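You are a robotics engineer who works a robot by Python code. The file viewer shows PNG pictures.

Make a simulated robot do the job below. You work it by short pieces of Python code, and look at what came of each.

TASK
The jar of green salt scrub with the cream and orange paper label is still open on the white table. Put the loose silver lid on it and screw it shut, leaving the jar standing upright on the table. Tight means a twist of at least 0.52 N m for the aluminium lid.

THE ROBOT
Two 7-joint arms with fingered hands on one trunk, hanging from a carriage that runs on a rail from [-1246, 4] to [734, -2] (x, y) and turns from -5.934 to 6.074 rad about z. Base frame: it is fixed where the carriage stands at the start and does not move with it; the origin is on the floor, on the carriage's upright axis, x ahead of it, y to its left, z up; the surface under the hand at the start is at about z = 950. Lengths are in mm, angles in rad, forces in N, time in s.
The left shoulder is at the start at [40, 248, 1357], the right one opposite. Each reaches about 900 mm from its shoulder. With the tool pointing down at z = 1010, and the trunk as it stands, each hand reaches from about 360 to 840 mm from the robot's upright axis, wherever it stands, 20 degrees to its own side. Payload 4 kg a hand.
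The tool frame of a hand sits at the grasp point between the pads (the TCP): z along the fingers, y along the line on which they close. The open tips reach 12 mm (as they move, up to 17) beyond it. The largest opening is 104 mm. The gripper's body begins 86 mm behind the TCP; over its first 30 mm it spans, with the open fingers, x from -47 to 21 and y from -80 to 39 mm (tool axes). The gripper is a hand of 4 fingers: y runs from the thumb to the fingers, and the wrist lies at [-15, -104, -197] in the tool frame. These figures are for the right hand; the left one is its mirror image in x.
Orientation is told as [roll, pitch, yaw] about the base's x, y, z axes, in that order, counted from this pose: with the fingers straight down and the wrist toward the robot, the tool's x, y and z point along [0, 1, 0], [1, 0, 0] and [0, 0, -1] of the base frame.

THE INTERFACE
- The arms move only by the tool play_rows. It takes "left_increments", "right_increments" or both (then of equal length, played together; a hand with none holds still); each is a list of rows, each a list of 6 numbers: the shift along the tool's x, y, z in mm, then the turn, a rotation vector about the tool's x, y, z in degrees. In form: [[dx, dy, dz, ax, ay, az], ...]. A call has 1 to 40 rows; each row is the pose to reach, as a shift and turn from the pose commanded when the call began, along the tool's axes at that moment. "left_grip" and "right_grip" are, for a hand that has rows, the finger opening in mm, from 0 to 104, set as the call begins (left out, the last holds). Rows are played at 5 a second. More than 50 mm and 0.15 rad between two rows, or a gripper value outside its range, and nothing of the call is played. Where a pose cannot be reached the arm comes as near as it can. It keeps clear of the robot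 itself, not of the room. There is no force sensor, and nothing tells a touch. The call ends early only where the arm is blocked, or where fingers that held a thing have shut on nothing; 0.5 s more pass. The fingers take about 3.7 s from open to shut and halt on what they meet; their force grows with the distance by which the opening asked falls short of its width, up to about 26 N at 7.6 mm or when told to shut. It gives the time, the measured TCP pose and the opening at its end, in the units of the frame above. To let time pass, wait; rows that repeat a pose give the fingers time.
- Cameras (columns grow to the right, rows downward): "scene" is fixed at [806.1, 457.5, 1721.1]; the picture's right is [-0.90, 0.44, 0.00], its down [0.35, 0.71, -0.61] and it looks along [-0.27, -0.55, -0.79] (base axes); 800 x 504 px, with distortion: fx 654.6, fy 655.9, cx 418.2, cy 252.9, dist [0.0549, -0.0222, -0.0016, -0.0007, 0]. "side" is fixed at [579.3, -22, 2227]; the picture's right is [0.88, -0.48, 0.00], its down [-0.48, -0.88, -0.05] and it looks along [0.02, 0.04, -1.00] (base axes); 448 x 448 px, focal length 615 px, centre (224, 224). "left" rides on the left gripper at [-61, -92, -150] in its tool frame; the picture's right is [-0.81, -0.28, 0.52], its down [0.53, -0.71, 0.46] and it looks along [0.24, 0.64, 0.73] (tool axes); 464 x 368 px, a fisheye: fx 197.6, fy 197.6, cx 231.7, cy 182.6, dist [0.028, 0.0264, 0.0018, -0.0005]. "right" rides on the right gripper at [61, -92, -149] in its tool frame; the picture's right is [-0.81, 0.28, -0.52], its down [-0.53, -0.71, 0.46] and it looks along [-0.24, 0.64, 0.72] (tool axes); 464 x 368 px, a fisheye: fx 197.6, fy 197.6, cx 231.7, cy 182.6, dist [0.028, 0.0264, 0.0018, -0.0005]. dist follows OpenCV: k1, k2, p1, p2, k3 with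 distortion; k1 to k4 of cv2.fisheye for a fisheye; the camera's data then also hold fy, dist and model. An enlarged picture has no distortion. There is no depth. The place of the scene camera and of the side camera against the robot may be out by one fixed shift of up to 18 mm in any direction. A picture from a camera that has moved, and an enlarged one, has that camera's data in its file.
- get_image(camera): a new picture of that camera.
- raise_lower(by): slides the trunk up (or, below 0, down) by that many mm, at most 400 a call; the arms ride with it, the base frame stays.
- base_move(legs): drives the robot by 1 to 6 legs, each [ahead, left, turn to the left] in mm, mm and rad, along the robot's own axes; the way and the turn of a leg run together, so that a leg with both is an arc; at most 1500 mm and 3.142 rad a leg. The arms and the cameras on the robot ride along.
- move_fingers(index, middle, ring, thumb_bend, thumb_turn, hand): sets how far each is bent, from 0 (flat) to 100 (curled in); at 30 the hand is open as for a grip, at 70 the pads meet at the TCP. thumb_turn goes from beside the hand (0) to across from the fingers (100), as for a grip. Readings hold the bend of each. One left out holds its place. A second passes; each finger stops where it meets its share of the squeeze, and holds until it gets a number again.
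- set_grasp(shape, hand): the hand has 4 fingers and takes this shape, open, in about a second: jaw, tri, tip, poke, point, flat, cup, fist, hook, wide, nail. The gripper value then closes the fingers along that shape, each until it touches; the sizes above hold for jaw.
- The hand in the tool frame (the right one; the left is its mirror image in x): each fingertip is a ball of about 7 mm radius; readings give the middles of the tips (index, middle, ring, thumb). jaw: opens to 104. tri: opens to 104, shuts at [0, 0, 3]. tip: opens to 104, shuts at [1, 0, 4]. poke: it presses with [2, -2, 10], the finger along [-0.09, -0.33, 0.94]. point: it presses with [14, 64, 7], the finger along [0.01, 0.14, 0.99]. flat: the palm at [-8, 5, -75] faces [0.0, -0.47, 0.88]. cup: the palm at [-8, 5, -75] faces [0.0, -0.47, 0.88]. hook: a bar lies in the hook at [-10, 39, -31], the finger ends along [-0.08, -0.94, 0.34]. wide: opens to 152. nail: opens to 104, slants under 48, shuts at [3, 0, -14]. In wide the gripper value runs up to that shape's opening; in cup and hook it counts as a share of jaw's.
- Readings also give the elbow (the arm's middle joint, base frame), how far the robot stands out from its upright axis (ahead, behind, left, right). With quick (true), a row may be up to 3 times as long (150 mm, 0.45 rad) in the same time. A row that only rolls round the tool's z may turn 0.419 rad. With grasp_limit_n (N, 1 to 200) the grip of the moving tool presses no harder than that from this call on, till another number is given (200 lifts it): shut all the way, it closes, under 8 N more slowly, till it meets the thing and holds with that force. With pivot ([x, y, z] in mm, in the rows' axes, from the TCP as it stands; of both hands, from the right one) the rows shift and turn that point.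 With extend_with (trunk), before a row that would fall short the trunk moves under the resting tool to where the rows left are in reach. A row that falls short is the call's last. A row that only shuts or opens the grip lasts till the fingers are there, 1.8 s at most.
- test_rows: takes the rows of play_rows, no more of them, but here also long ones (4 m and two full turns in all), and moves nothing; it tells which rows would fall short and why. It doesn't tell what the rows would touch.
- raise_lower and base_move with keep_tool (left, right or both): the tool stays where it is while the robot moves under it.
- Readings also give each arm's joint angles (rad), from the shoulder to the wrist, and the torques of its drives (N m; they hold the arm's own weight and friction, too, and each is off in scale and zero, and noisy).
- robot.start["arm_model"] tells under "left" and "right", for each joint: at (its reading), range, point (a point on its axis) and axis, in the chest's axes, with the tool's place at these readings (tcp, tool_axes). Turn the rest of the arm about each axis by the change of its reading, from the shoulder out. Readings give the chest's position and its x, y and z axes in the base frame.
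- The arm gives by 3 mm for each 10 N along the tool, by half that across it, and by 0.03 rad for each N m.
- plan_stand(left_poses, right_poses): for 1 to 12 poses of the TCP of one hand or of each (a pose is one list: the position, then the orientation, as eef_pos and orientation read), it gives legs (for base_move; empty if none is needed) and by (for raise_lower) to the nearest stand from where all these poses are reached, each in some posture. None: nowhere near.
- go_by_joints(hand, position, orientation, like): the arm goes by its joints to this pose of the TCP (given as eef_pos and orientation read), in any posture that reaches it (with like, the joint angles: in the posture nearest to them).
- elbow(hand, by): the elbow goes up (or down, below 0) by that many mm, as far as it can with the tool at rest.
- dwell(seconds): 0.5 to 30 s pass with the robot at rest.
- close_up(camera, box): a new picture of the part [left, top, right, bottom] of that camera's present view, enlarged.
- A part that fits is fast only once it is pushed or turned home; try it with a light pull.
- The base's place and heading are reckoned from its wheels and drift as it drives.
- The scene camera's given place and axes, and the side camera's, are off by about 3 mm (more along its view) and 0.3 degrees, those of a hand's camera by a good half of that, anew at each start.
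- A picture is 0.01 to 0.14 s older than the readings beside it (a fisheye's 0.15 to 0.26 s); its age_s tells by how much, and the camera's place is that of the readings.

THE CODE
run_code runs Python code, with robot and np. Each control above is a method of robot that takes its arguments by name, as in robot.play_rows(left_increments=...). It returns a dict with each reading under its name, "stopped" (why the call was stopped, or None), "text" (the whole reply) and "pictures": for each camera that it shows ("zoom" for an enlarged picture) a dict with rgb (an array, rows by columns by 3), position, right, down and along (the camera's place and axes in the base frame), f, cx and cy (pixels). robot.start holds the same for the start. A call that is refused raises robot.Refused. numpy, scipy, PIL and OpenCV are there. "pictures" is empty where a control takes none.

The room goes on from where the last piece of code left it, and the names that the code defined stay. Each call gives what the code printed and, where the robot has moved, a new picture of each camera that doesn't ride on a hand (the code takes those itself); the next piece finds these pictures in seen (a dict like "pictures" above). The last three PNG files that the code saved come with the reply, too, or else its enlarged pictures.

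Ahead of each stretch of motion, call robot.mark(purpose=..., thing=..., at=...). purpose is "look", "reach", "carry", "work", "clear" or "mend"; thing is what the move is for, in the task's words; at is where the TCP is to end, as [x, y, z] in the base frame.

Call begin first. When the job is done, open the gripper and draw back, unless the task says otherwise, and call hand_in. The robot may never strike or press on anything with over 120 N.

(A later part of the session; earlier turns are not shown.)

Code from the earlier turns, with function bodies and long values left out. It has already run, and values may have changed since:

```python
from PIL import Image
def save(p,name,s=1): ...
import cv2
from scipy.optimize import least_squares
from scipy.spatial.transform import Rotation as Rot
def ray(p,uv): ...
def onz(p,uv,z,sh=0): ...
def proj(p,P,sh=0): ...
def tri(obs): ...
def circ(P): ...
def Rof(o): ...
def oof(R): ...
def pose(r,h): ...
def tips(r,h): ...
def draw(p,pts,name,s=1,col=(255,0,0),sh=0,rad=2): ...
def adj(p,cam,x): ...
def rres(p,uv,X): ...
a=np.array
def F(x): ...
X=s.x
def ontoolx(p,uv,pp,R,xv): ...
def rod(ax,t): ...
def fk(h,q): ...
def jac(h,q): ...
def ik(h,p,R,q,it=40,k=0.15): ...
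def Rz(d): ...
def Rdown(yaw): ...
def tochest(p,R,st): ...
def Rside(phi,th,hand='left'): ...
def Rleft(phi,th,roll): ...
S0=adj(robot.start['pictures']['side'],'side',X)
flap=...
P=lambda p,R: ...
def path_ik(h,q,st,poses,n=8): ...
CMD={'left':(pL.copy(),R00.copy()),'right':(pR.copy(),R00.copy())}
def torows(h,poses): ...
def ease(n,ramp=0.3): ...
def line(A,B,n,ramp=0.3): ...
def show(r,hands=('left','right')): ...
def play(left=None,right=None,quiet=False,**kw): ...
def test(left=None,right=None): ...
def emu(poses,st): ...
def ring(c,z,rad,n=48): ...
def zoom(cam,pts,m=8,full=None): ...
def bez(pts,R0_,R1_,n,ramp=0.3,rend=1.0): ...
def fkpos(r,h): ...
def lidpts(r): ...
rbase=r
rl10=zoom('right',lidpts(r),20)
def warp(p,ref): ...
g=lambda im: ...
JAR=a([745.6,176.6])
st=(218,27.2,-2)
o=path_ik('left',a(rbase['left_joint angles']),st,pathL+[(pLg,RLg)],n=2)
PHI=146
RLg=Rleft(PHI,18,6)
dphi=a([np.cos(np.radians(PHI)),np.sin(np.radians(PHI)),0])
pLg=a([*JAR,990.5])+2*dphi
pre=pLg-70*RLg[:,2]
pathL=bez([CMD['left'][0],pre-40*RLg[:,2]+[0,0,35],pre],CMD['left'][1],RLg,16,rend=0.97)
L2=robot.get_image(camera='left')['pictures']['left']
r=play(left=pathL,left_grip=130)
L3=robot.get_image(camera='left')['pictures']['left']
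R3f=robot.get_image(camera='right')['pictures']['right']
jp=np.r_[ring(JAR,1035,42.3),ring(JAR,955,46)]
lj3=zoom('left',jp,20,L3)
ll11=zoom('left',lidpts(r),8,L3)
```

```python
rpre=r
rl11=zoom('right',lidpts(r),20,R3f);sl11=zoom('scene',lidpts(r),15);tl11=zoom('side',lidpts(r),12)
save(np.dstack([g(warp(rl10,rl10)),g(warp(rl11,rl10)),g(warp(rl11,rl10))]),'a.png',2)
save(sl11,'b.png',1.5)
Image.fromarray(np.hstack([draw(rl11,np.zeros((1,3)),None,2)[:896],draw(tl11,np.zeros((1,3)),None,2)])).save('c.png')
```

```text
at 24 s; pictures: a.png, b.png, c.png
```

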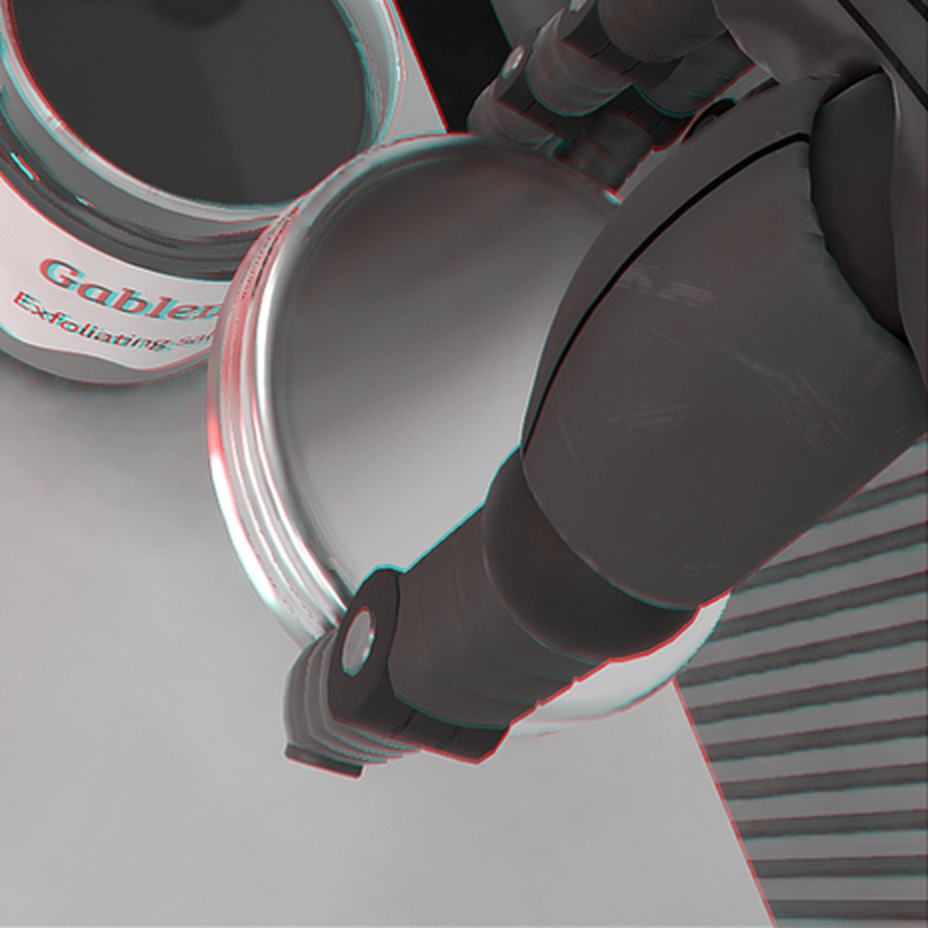

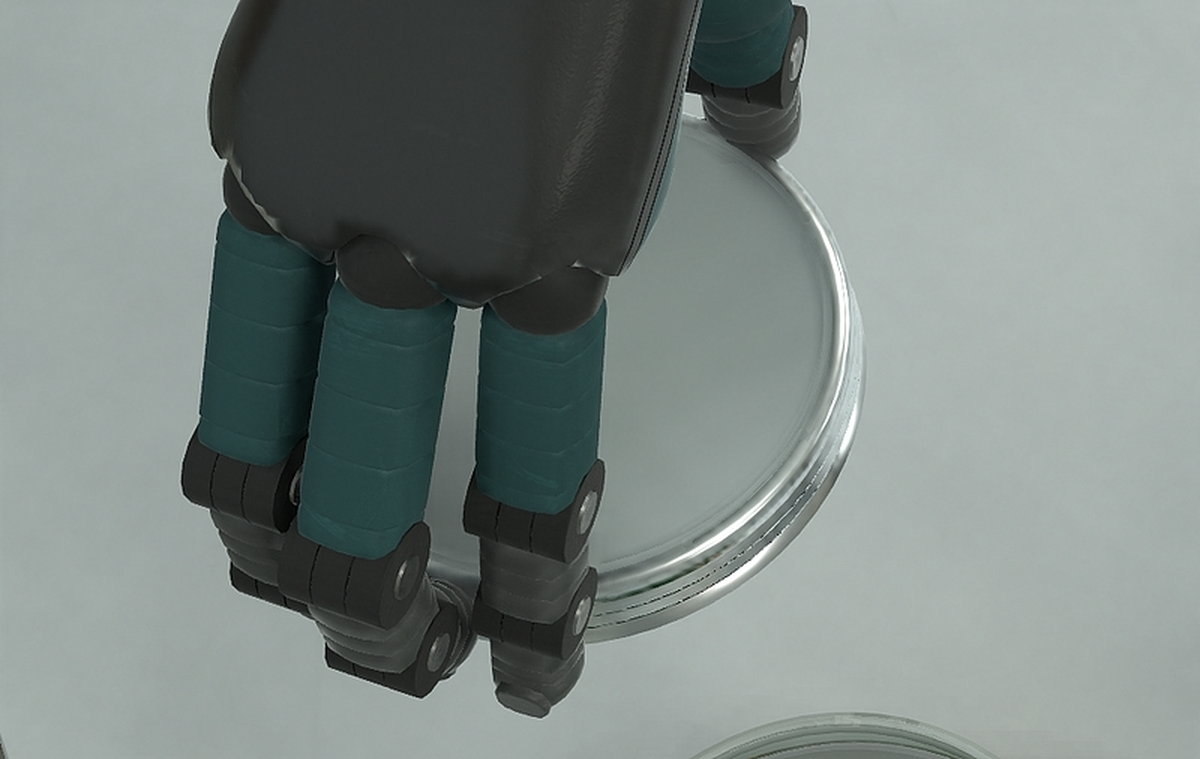

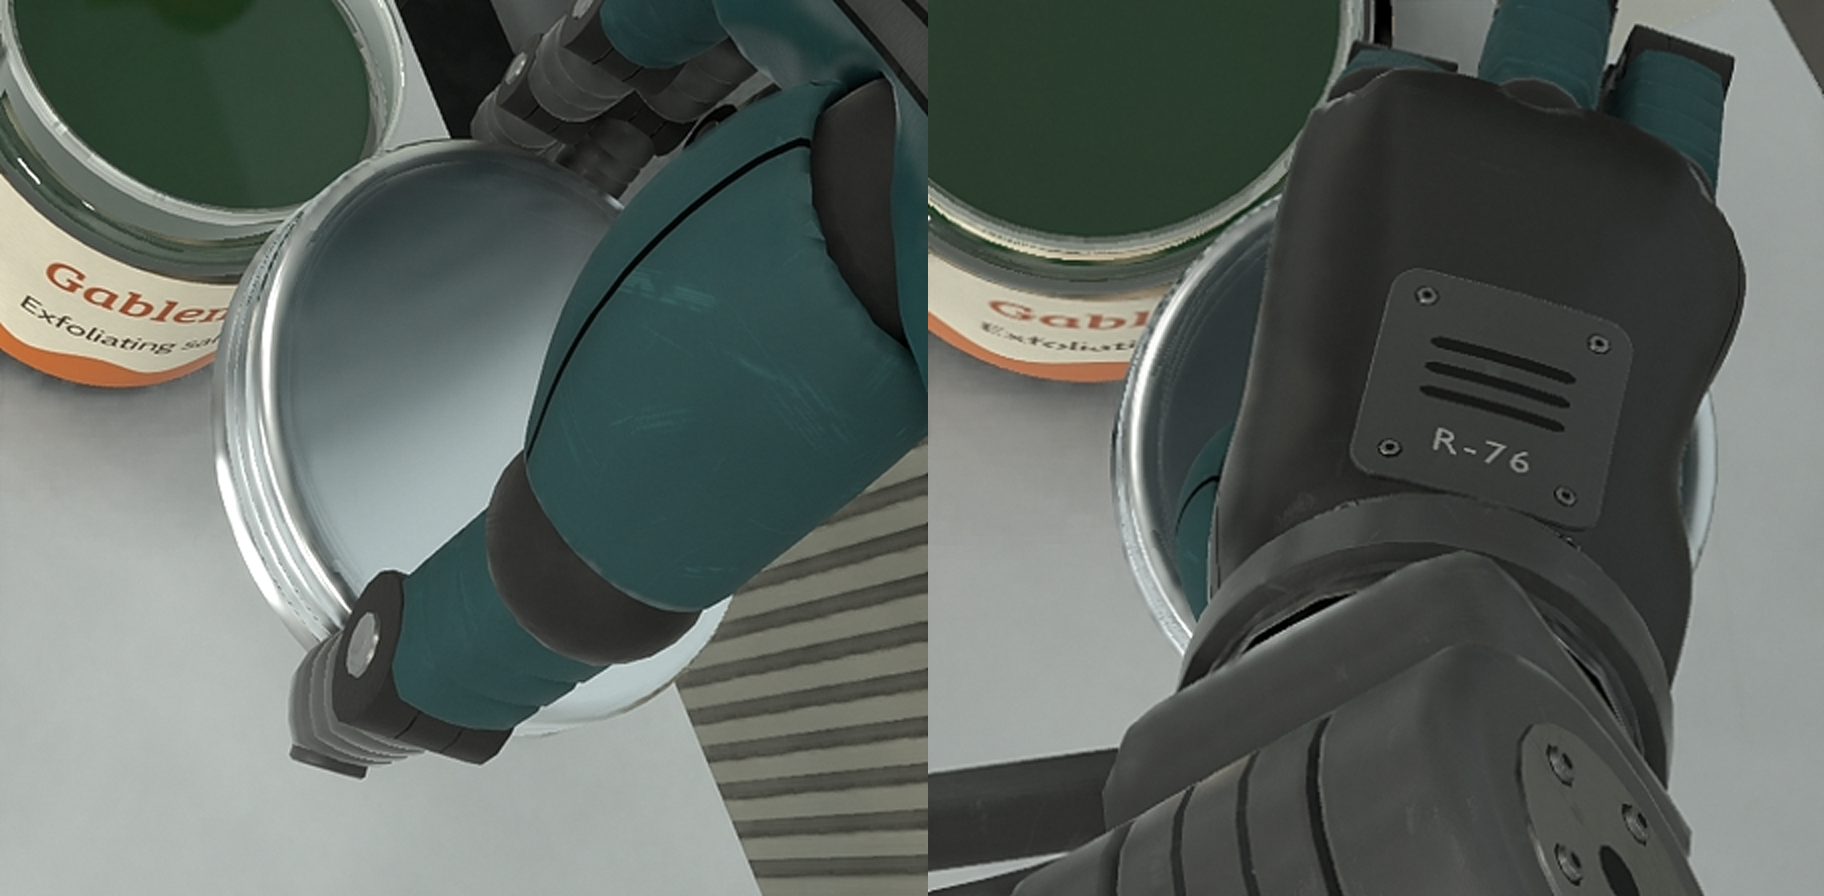

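```python
TT=np.linspace(0,2*np.pi,1440,endpoint=False)
def sil(p,uv,c,Rm,zoff,R_,rm,sh=0):
    # signed distance of rays from a torus (outside +)
    C=c+(np.c_[R_*np.cos(TT),R_*np.sin(TT),np.full(len(TT),zoff)])@Rm.T
    o=p['position']+sh;d=ray(p,uv);V=C-o
    D=np.sqrt(np.maximum(0,(V**2).sum(1)[None]-(d@V.T)**2)).min(1)
    n=Rm[:,2];cc=c+zoff*n;hit=o+d*(((cc-o)@n)/(d@n))[:,None]
    return np.where(np.linalg.norm(hit-cc,axis=1)<R_,-D,D)-rm
def fitlid(views,c0,shape=(42.4,44.7,13.6),fitshape=False,sig=1.5):
    def f(x):
        Rm=Rot.from_rotvec(np.radians([x[3],x[4],0])).as_matrix();out=[(x[5:8]-shape)/(1 if fitshape else .02)]
        for i,(p,top,bot) in enumerate(views):
            sh=x[8+3*i:11+3*i];out.append(sh/sig)
            if len(top): out.append(sil(p,top,x[:3],Rm,-2.5,x[5],2.5,sh)/.25)
            if len(bot): out.append(sil(p,bot,x[:3],Rm,-2.5-x[7],x[6],1.1,sh)/.25)
        return np.concatenate(out)
    s=least_squares(f,np.r_[c0,0,0,shape,np.zeros(3*len(views))],diff_step=None,x_scale=1.0,jac='3-point',loss='soft_l1')
    print('cost',round(s.cost,1),'top centre',s.x[:3],'tilt',s.x[3:5],'shape',s.x[5:8],'shifts',s.x[8:].reshape(-1,3).round(1).tolist());return s.x
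V=[(adj(ll11,'left',X),a([(250,192),(330,262),(420,345),(500,420),(600,520),(680,605),(718,657)])/2,a([(80,205),(95,250),(140,315),(200,393),(280,483),(360,560),(440,635),(520,705),(580,752),(630,778)])/2),
(adj(rl11,'right',X),a([(450,139),(400,147),(520,149),(570,173),(615,205),(350,172)])/2,a([(240,275),(220,335),(211,400),(220,480),(250,560),(305,645),(570,735),(630,718)])/2),
(adj(sl11,'scene',X),a([(690,113),(790,170),(830,225),(848,275)])/1.5,a([(866,375),(855,440),(820,515),(760,577),(690,616),(600,642)])/1.5),
(adj(tl11,'side',X),(a([(1275,198),(1220,240),(1160,310),(1706,400)])-[928,0])/2,(a([(1110,460),(1125,560),(1180,660),(1700,560)])-[928,0])/2)]
p_,R_=pose(r,'right')
x=fitlid(V,p_+R_@[-10,-1,-4],fitshape=True)
lid_t=R_.T@(x[:3]-p_);n_t=R_.T@Rot.from_rotvec(np.radians([x[3],x[4],0])).apply([0,0,1]);print('lid top centre in tool',lid_t,'normal',n_t*100)
for i in range(4): print(i,R_.T@(x[:3]-x[8+3*i:11+3*i]-p_))
x1=fitlid(V[:1],x[:3],shape=tuple(x[5:8]))
rim3=a([(400,128),(440,133),(500,165),(560,215),(620,282),(680,365),(708,425),(705,462),(670,478)])/2
def fitrim(p,uv,c0):
    s=least_squares(lambda c:np.r_[sil(p,uv,c,np.eye(3),-1,41.5,1)/.25,(c-c0)/3],c0,jac='3-point');return s.x,s.cost
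print(fitrim(adj(lj3,'left',X),rim3,a([*JAR,1033])))
```

```text
cost 31.4 top centre [ 747.36   82.66 1081.72] tilt [-0.24  0.65] shape [42.17 44.89 11.22] shifts [[0.2, 1.1, 3.2], [0.4, -2.4, -1.4], [-0.3, 0.0, -0.8], [-0.4, 0.4, 0.4]]
lid top centre in tool [-11.52  -0.6   -2.12] normal [  -0.52    0.69 -100.  ]
0 [-12.12  -1.52   1.13]
1 [-9.53  0.84 -3.51]
2 [-11.76  -0.43  -2.97]
3 [-12.09  -0.54  -1.71]
cost 6.5 top centre [ 747.57   81.41 1078.43] tilt [-0.04  0.4 ] shape [42.17 44.89 11.22] shifts [[-0.0, 0.0, 0.0]]
(array([ 740.18,  178.17, 1033.98]), np.float64(16.239824896186587))
at 24 s; pictures: none, as the robot has not moved
```

```python
OFF=a([-10.5,-0.5,0]);Y0=65
def rp(c,z,yaw,off): return (a([c[0],c[1],z])-Rdown(yaw)@off,Rdown(yaw))
pLg=a([*JAR,989.5])+2.5*dphi
pl=line(CMD['left'],(pLg,RLg),7);pr=bez([CMD['right'][0],rp(JAR,1075,Y0,OFF)[0]-[0,25,0],rp(JAR,1060,Y0,OFF)[0]],CMD['right'][1],Rdown(Y0),7)
t=test(left=pl,right=pr);assert 'every row' in t
r=play(left=pl,right=pr);ropen=r
both=np.r_[ring(JAR,1060,60),ring(JAR,955,75),[a([*JAR,1000])+110*dphi]]
save(zoom('right',both,5),'a.png',2);save(zoom('side',both,5),'b.png',2);save(zoom('scene',both,5),'c.png',1.5)
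```

```text
every row is in reach
left fingertips at the last pose, as now bent (base frame): [[781.0, 236.0, 1004.0], [779.0, 241.0, 988.0], [773.0, 248.0, 973.0], [696.0, 123.0, 985.0]]
right fingertips at the last pose, as now bent (base frame): [[751.0, 229.0, 1054.0], [766.0, 222.0, 1056.0], [780.0, 213.0, 1058.0], [714.0, 137.0, 1055.0]]
t 25.7 stopped None chest [218.2, -1.4, 1354.7]
left [742.3 178.1 991.1] rpy [-71.79  -5.56  53.97] err [-1.23  0.1   1.6 ] rot err(mrad) [-0.91  3.14 -2.72] w 130.0 bend [23.0, 23.0, 21.0, 0.0, 100.0]
   tips [[-6.2, 70.9, -4.3], [11.2, 71.4, -4.2], [27.8, 73.1, -8.4], [0.0, -72.3, -5.3]] elbow [182.5, 292.6, 1036.8]
   q [0.119, 0.15, -0.738, 1.646, -0.714, -0.412, 2.224] tau [10.92, -4.06, 1.76, 8.06, -0.14, 0.41, -0.03]
right [ 736.4  183.5 1059.9] rpy [ 0.11 -0.06 65.15] err [ 0.1   2.01 -0.1 ] rot err(mrad) [1.75 1.39 2.54] w 89.6 bend [36.0, 38.0, 39.0, 36.0, 98.0]
   tips [[6.3, 49.3, 6.0], [-11.5, 48.9, 3.8], [-26.5, 46.4, 0.9], [-0.1, -49.5, 3.6]] elbow [665.3, -269.8, 1244.0]
   q [1.096, 0.733, -1.276, 1.862, -2.192, 1.044, -2.669] tau [14.92, 0.69, 11.25, 2.75, -0.2, -0.52, -0.13]
at 26 s; pictures: scene, side, a.png, b.png, c.png
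```

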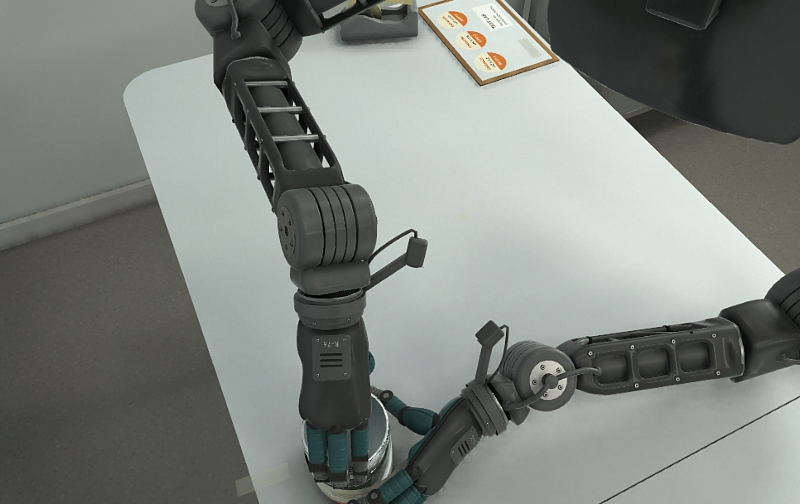

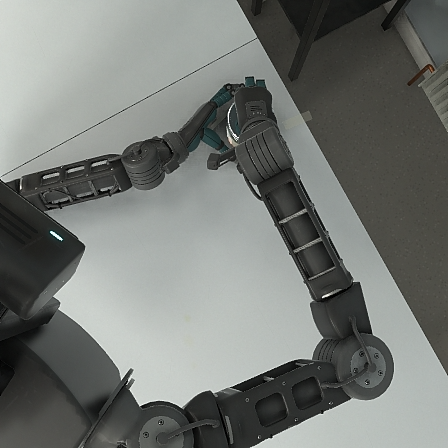

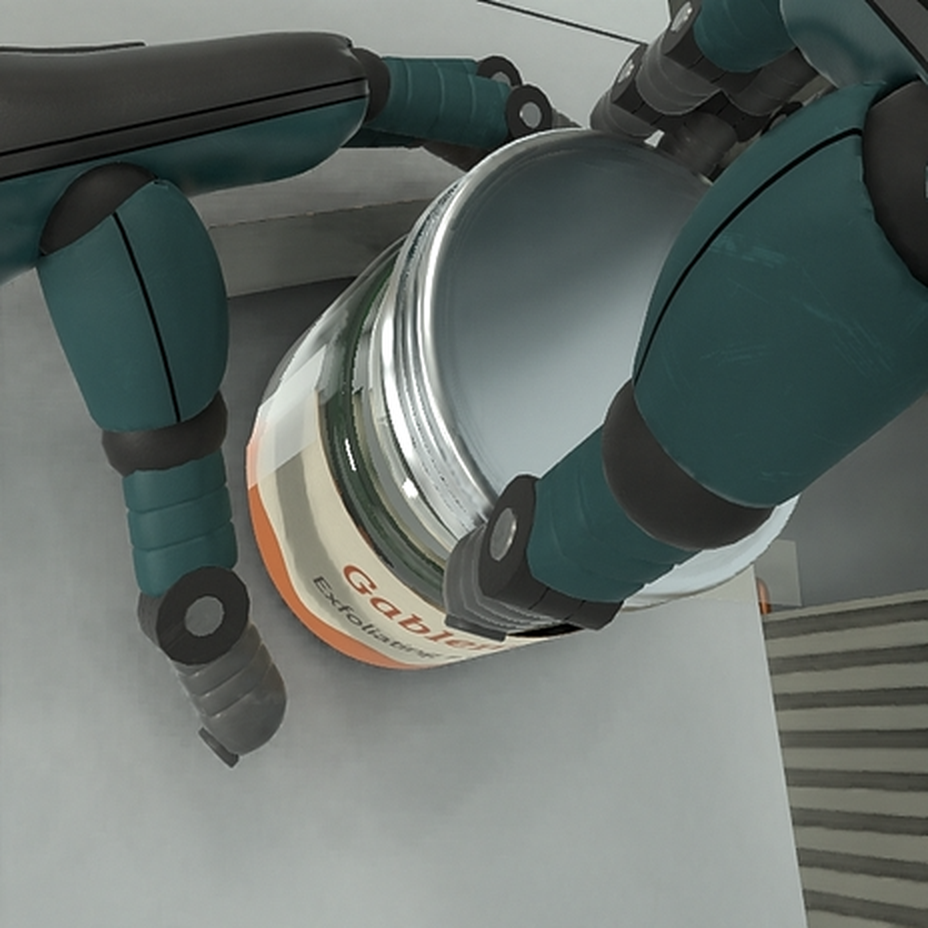

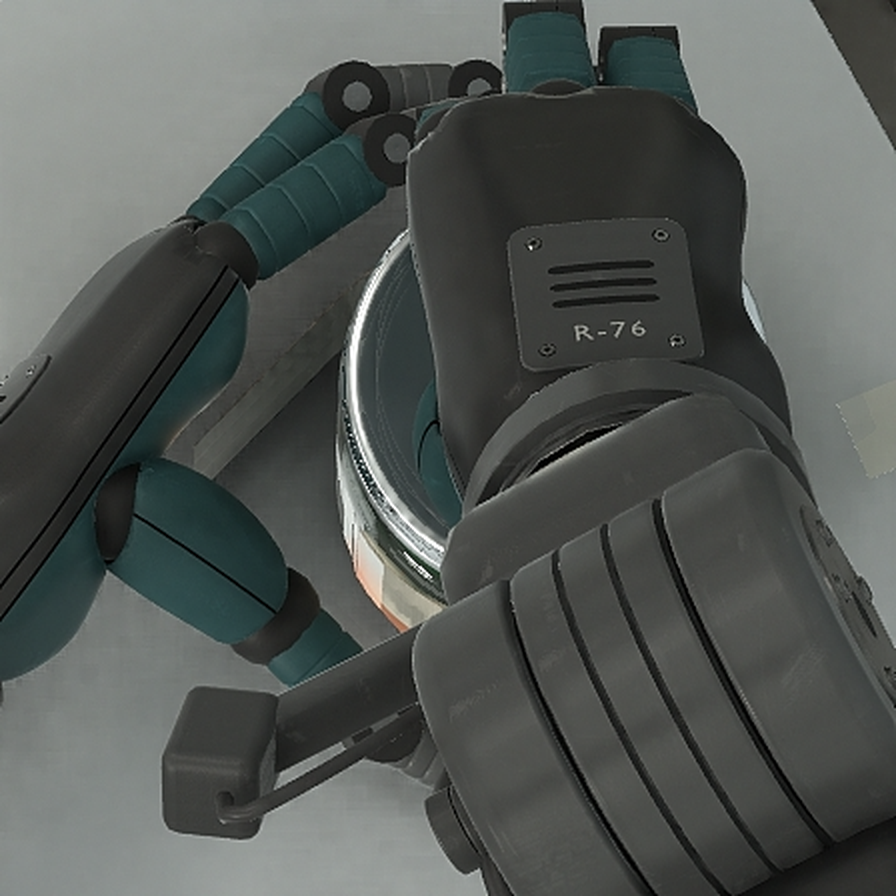

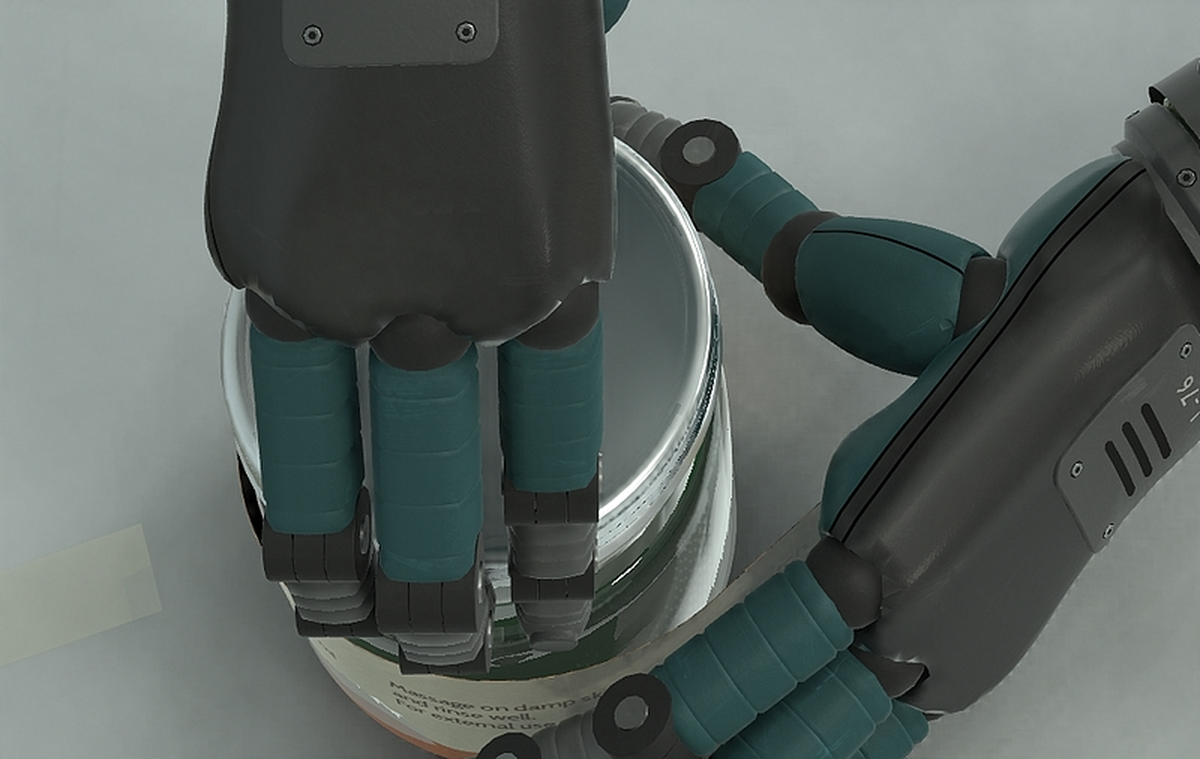

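```python
top=np.r_[ring(JAR,1065,50),ring(JAR,1005,50)]
lo=zoom('left',top,6);ro=zoom('right',both,5)
r=play(left=[CMD['left']]*4,left_grip=0);rhold=r;show(r,['right'])
lc=zoom('left',top,6);rc=zoom('right',both,5);sc=zoom('scene',top,6);tc=zoom('side',both,5)
save(lc,'a.png',2);save(np.dstack([g(warp(ro,rc)),g(warp(rc,rc)),g(warp(rc,rc))]),'b.png',2);save(sc,'c.png',2)
print(tips(r,'left'),np.linalg.norm(tips(r,'left')[:,:2]-JAR,axis=1))
```

```text
t 28.9 stopped None chest [218.3, -1.3, 1354.7]
left [742.2 178.  991.2] rpy [-71.79  -5.5   54.14] err [-1.33  0.    1.7 ] rot err(mrad) [-1.72  3.72  0.28] w 93.3 bend [33.0, 37.0, 39.0, 34.0, 98.0]
   tips [[-6.0, 54.1, 4.0], [10.3, 49.8, 3.8], [26.4, 49.0, 0.7], [0.1, -51.9, 3.7]] elbow [180.3, 291.8, 1037.3]
   q [0.117, 0.15, -0.738, 1.648, -0.714, -0.414, 2.224] tau [9.76, -5.38, 0.91, 8.34, -0.29, 0.68, -0.16]
t 28.9 stopped None chest [218.3, -1.3, 1354.7]
right [ 736.5  183.7 1059.8] rpy [ 0.11 -0.17 65.03] err [ 0.2   2.21 -0.2 ] rot err(mrad) [3.56 0.55 0.54] w 89.6 bend [36.0, 37.0, 39.0, 36.0, 98.0]
   tips [[5.8, 49.0, 4.7], [-11.5, 48.9, 3.8], [-27.8, 46.5, 0.4], [-0.1, -49.5, 3.6]] elbow [664.8, -270.6, 1244.4]
   q [1.094, 0.733, -1.276, 1.864, -2.194, 1.044, -2.667] tau [15.09, 0.1, 10.99, 2.59, -0.1, -0.46, -0.17]
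[[ 778.09  217.98 1000.81]
 [ 772.17  218.8   985.05]
 [ 766.04  223.94  970.72]
 [ 714.83  134.19  984.98]] [52.61 49.87 51.56 52.4 ]
at 29 s; pictures: scene, side, a.png, b.png, c.png
```

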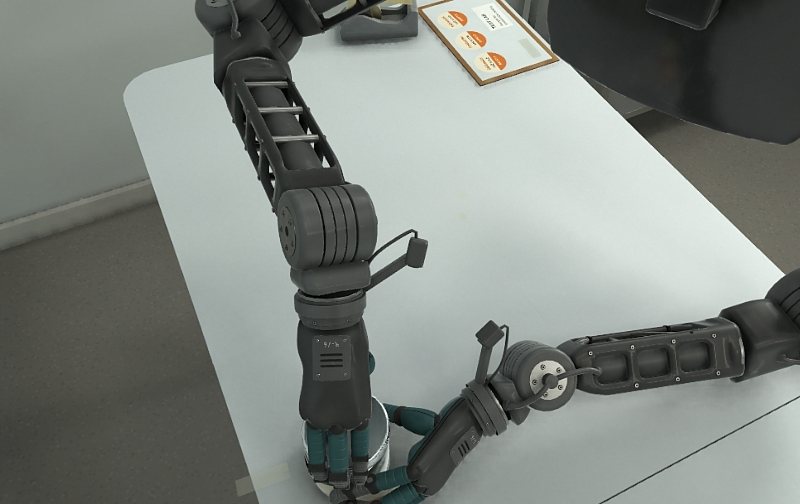

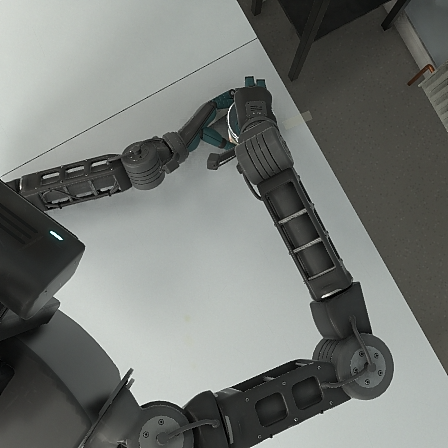

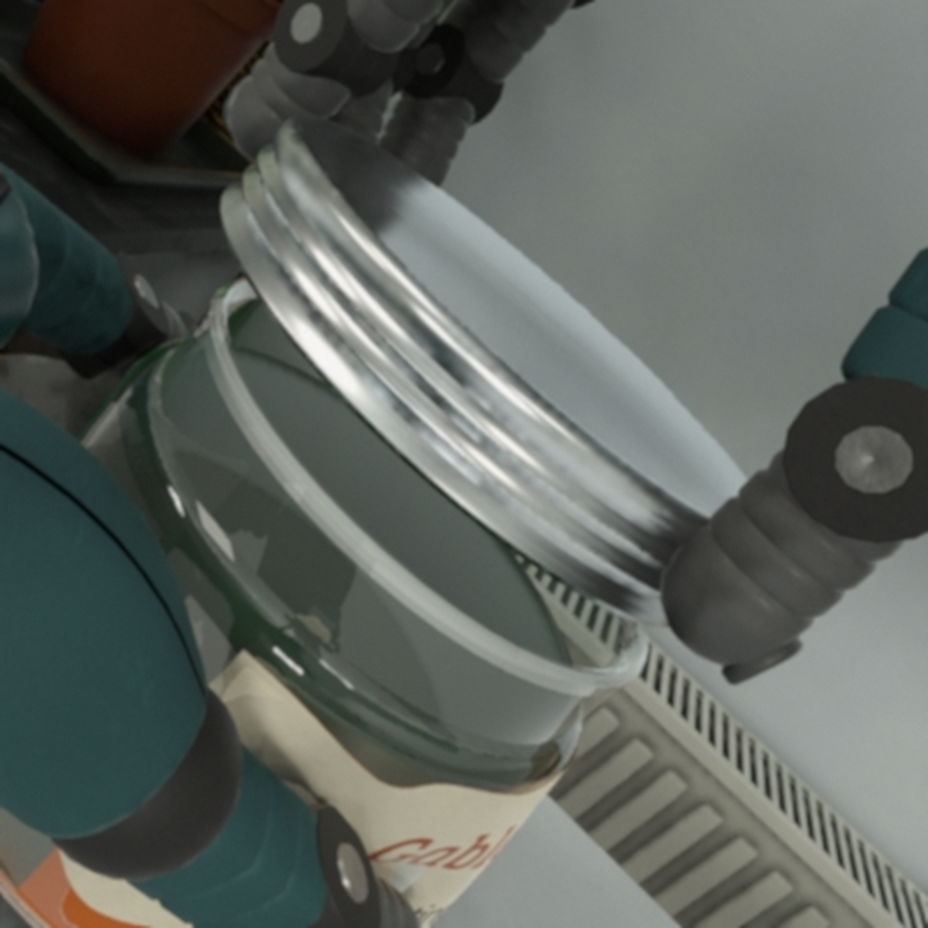

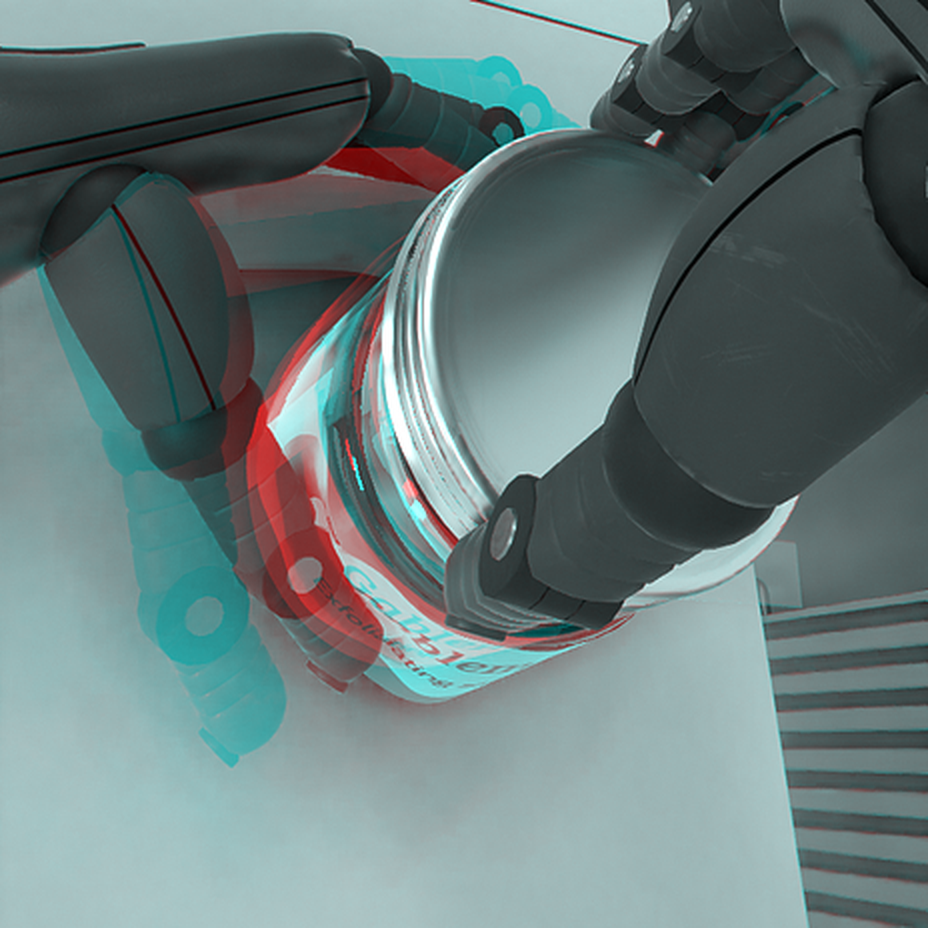

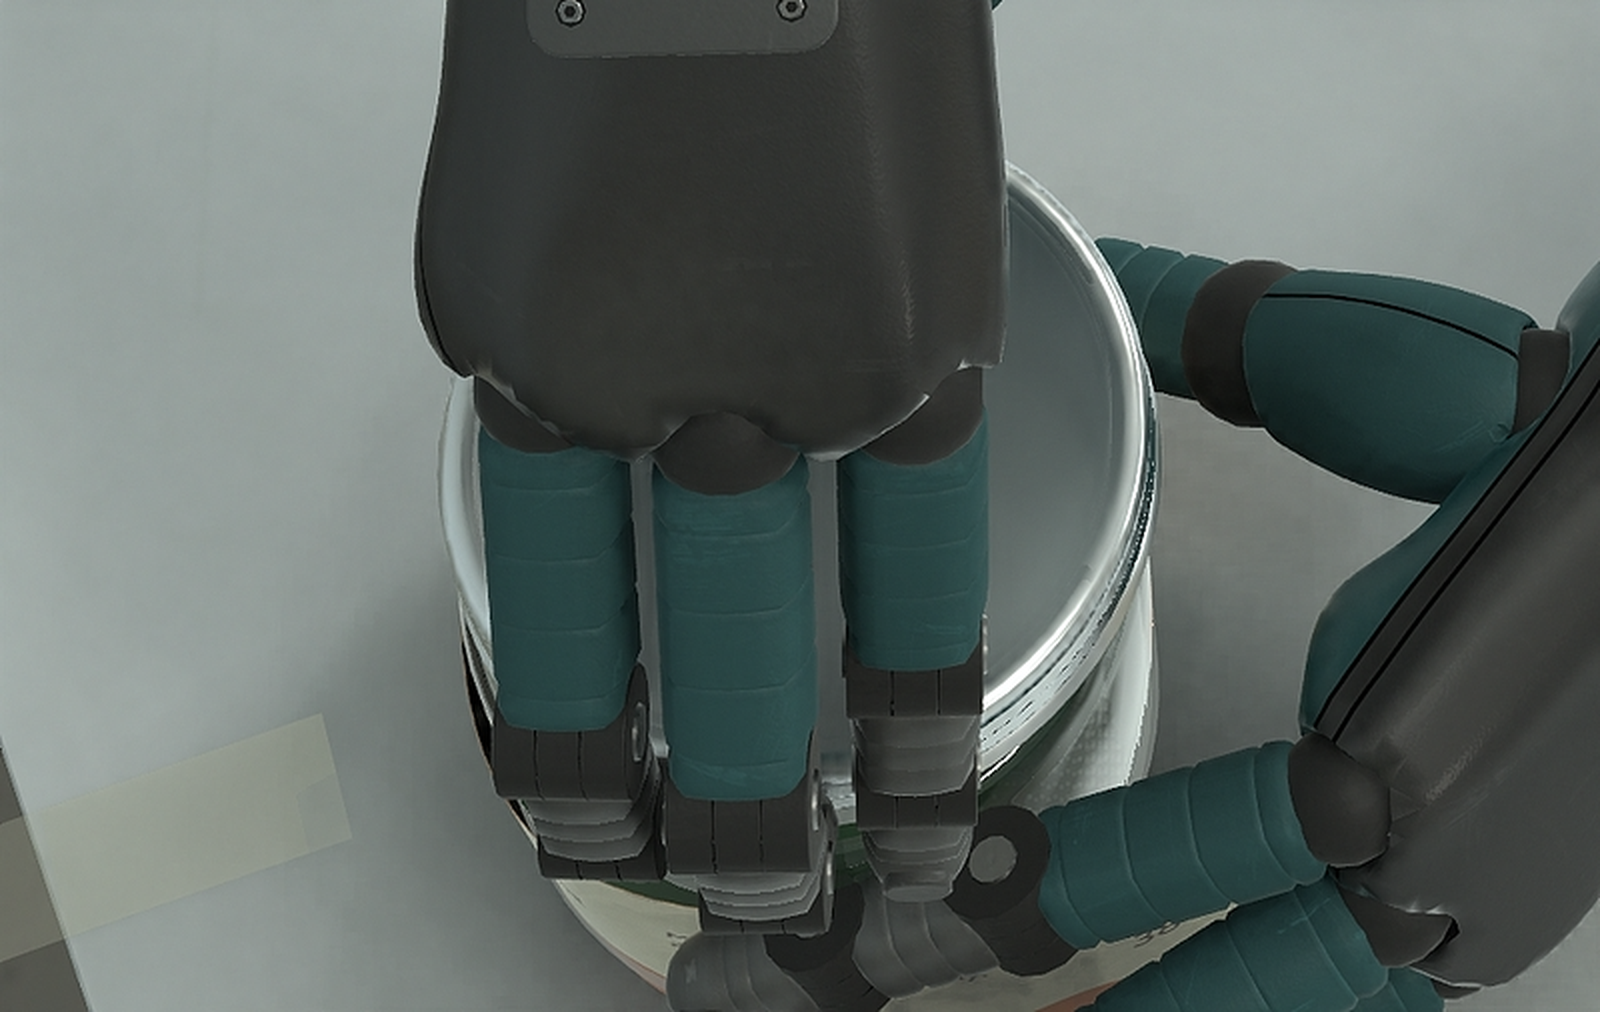

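```python
def up(p,s=2): return cv2.resize(np.ascontiguousarray(p['rgb'] if isinstance(p,dict) else p).astype(np.uint8),None,fx=s,fy=s,interpolation=cv2.INTER_CUBIC)
def side2(ims,name):
    H=max(i.shape[0] for i in ims);Image.fromarray(np.hstack([np.pad(i,((0,H-i.shape[0]),(0,0),(0,0))) for i in ims])).save(name)
L4=robot.get_image(camera='left')['pictures']['left']
lb=zoom('left',np.r_[ring(JAR,1035,50),ring(JAR,950,60)],6)
rb=zoom('right',np.r_[ring(JAR,1035,50),ring(JAR,950,55)],4)
side2([up(lo),up(lb)],'a.png');side2([up(rb),up(tc)],'b.png')
save(np.dstack([g(warp(lo,lc)),g(warp(lc,lc)),g(warp(lc,lc))]),'c.png',2)
```

```text
at 29 s; pictures: a.png, b.png, c.png
```

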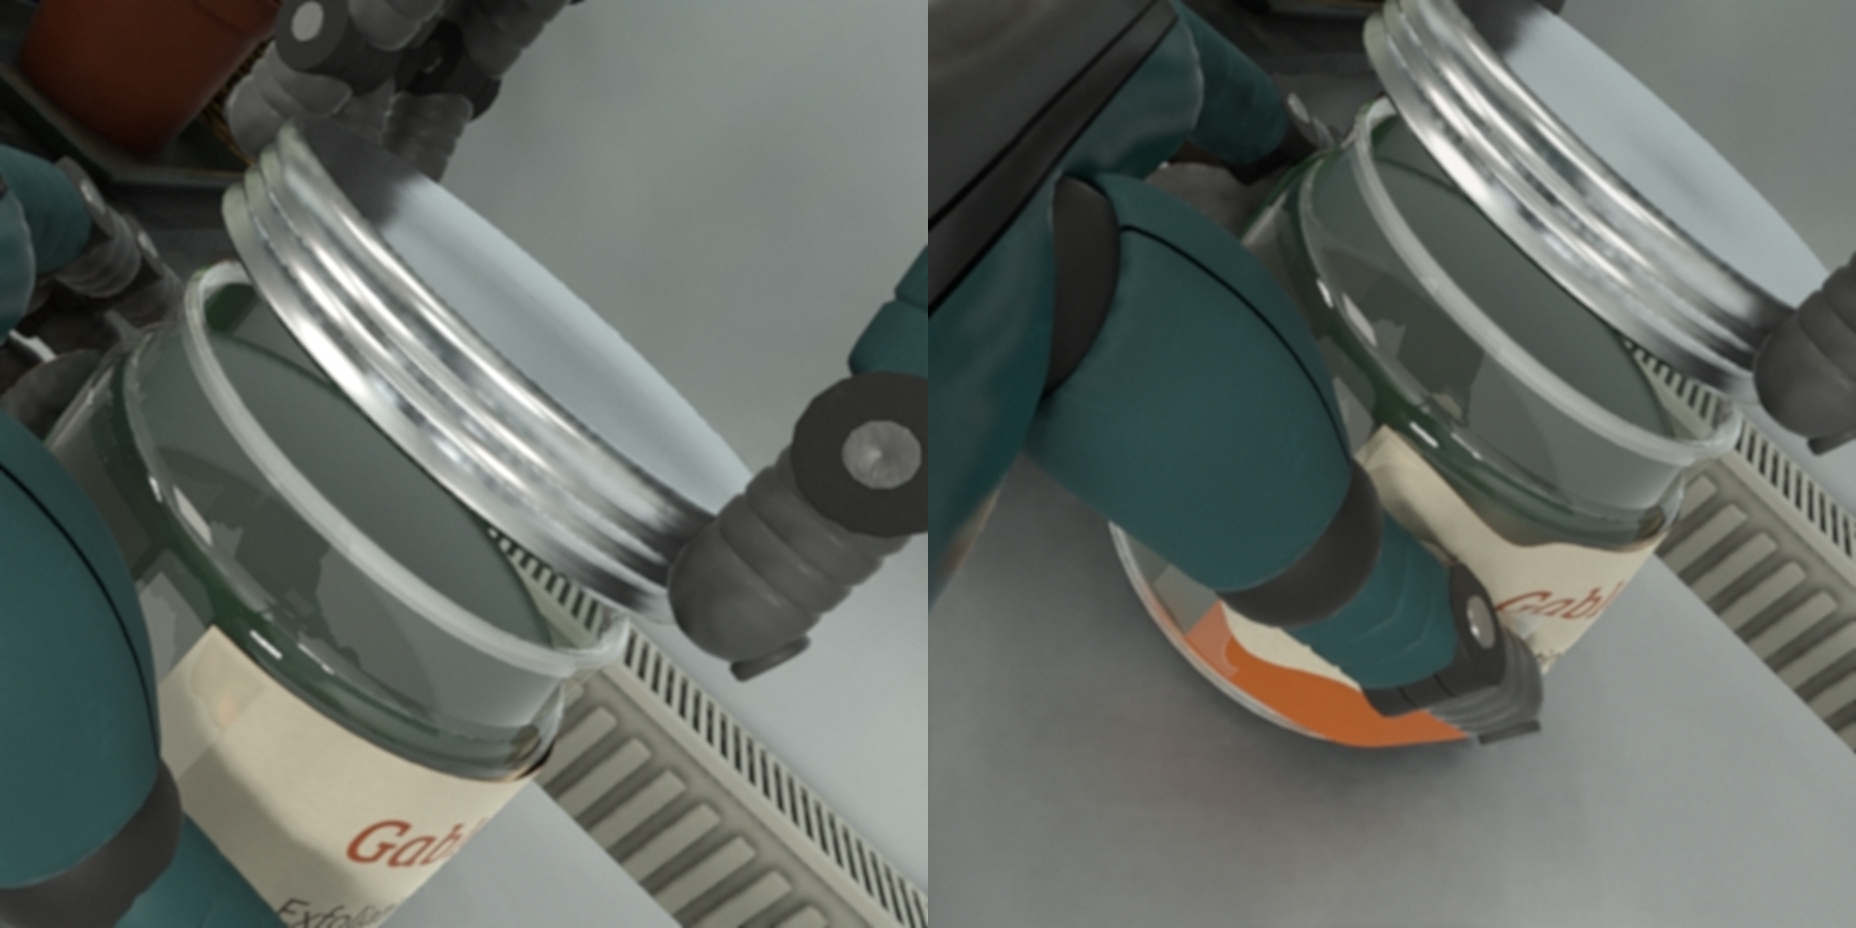

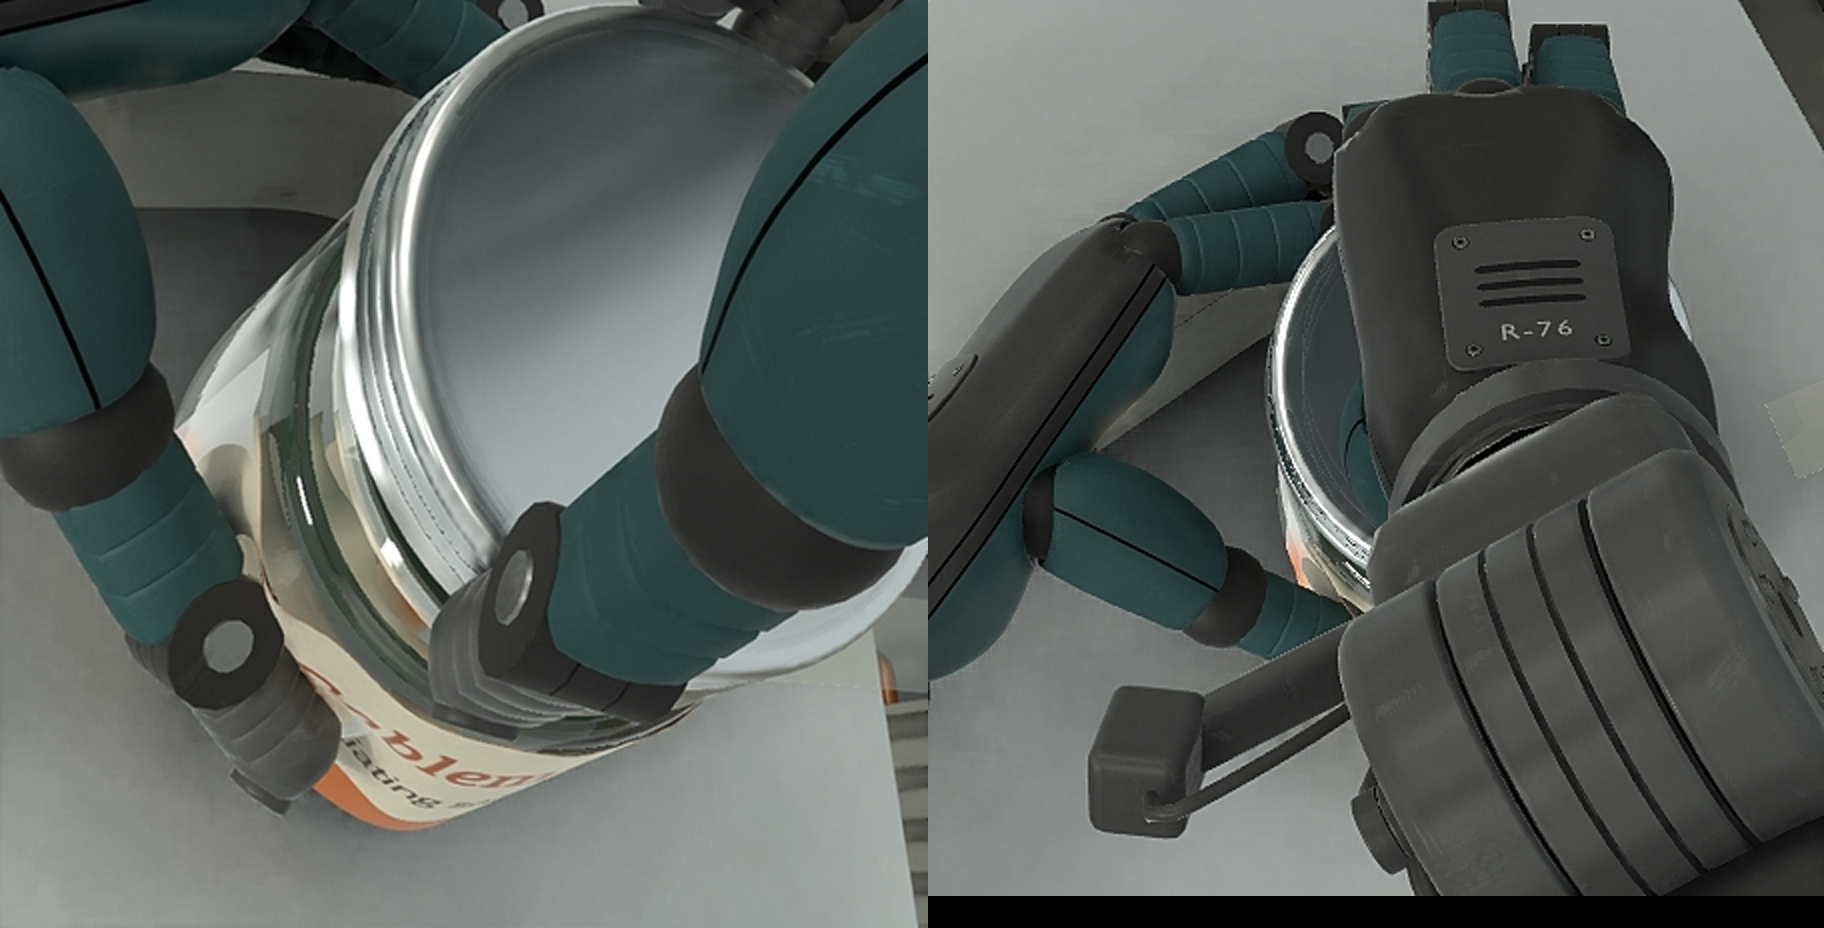

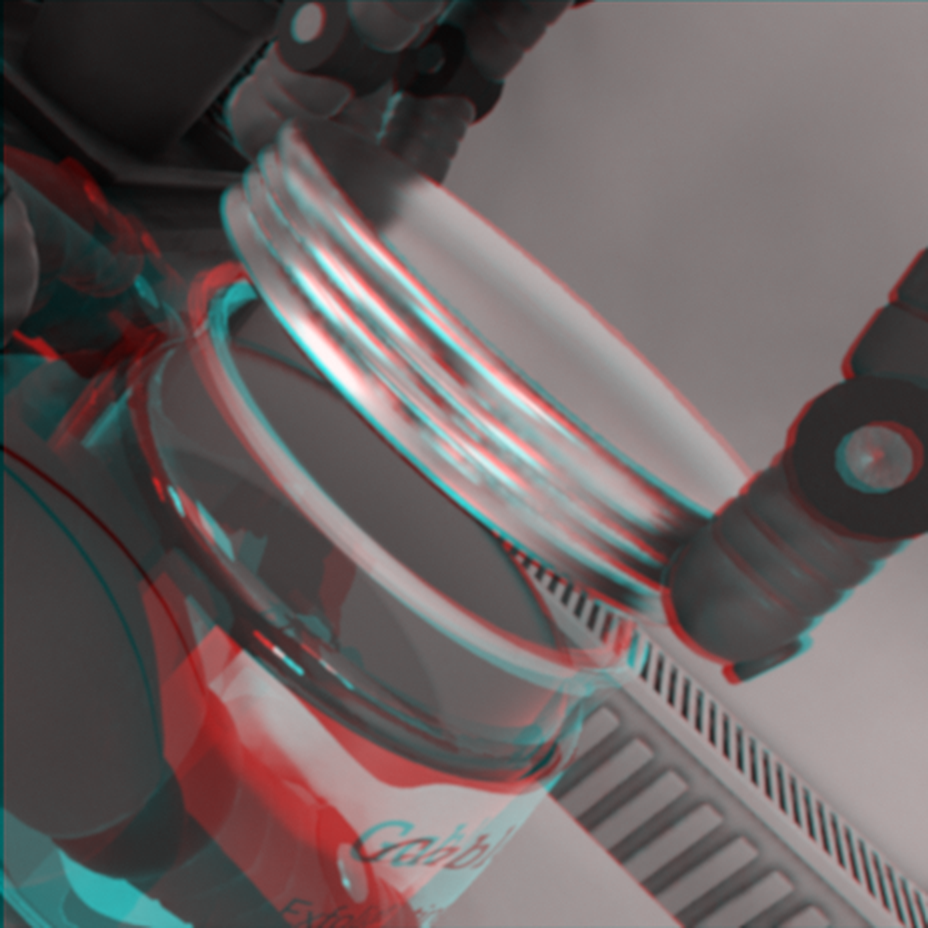

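```python
V=[(adj(lc,'left',X),a([(450,194),(520,250),(600,320),(680,400),(742,469)])/2,a([(220,210),(235,258),(270,312),(320,373),(400,454),(480,523),(560,580),(630,615)])/2),
(adj(rb,'right',X),a([(600,5),(520,24),(460,70),(700,18),(800,78)])/2,a([(365,190),(345,250),(338,320),(350,420),(385,503),(440,590),(860,650),(780,682)])/2),
(adj(sc,'scene',X),a([(1012,160),(1080,215),(1130,300),(452,385),(438,480),(450,570)])/2,a([(1162,470),(1145,580),(1105,665),(1050,727),(990,770)])/2),
(adj(tc,'side',X),(a([(1333,228),(1295,270),(1275,320),(1675,290),(1690,330)])-[928,0])/2,(a([(1270,380),(1280,460),(1315,525),(1365,573)])-[928,0])/2)]
p_,R_=pose(r,'right')
x=fitlid(V,p_+R_@[-10.5,-.5,-2.5],shape=(42.17,44.89,11.22))
print('lid in tool',R_.T@(x[:3]-p_))
SH=x[8:].reshape(-1,3)
after_l=a([(212,365),(250,445),(310,522),(390,595),(470,652),(540,688),(590,697),(630,682),(648,655),(211,310),(225,287)])/2
before_l=a([(188,335),(225,420),(285,500),(370,577),(450,632),(520,665),(570,676),(612,660),(629,632),(185,295),(205,268)])/2
after_r=a([(333,375),(338,440),(355,495),(380,555),(415,610)])/2
for n,pp,uv in (('after',lc,after_l),('before',lo,before_l)):
    for rr_ in (41.0,41.5):
        s=least_squares(lambda c:sil(adj(pp,'left',X),uv,c,np.eye(3),-1,rr_,1,SH[0])/.25,[*JAR,1033],jac='3-point');print(n,rr_,s.x,s.cost)
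s=least_squares(lambda c:np.r_[sil(V[0][0],after_l,c[:3],np.eye(3),-1,c[3],1,SH[0])/.25,sil(V[1][0],after_r,c[:3],np.eye(3),-1,c[3],1,SH[1])/.4,(c[3]-41.4)/.4],[*JAR,1033,41.4],jac='3-point');print(s.x,s.cost)
J2=s.x
pts=np.r_[ring(J2,J2[2]-.5,42.4,72),ring(J2,J2[2]-22,46.2,72),ring(J2,J2[2]-77,46.2,72),ring(x,x[2]-14,46,72)]
side2([draw(V[0][0],pts,None,2,sh=SH[0]),draw(V[1][0],pts,None,2,sh=SH[1])],'a.png');draw(V[2][0],pts,'b.png',2,sh=SH[2]);draw(V[3][0],pts,'c.png',2,sh=SH[3],rad=1);
```

```text
cost 45.9 top centre [ 745.5   178.14 1063.44] tilt [0.43 0.67] shape [42.18 44.89 11.22] shifts [[1.8, -0.3, 2.9], [0.8, 0.5, -0.0], [-1.6, -1.5, -5.3], [-0.9, 1.1, 0.1]]
lid in tool [-10.5   -1.23  -3.66]
after 41.0 [ 745.21  173.67 1035.98] 11.327868265143152
after 41.5 [ 747.09  173.73 1035.33] 11.71490478012901
before 41.0 [ 743.92  177.4  1036.65] 12.114826985663772
before 41.5 [ 745.79  177.5  1036.02] 12.527099260858542
[ 747.63  173.79 1035.14   41.59] 13.806773219639403
at 29 s; pictures: a.png, b.png, c.png
```

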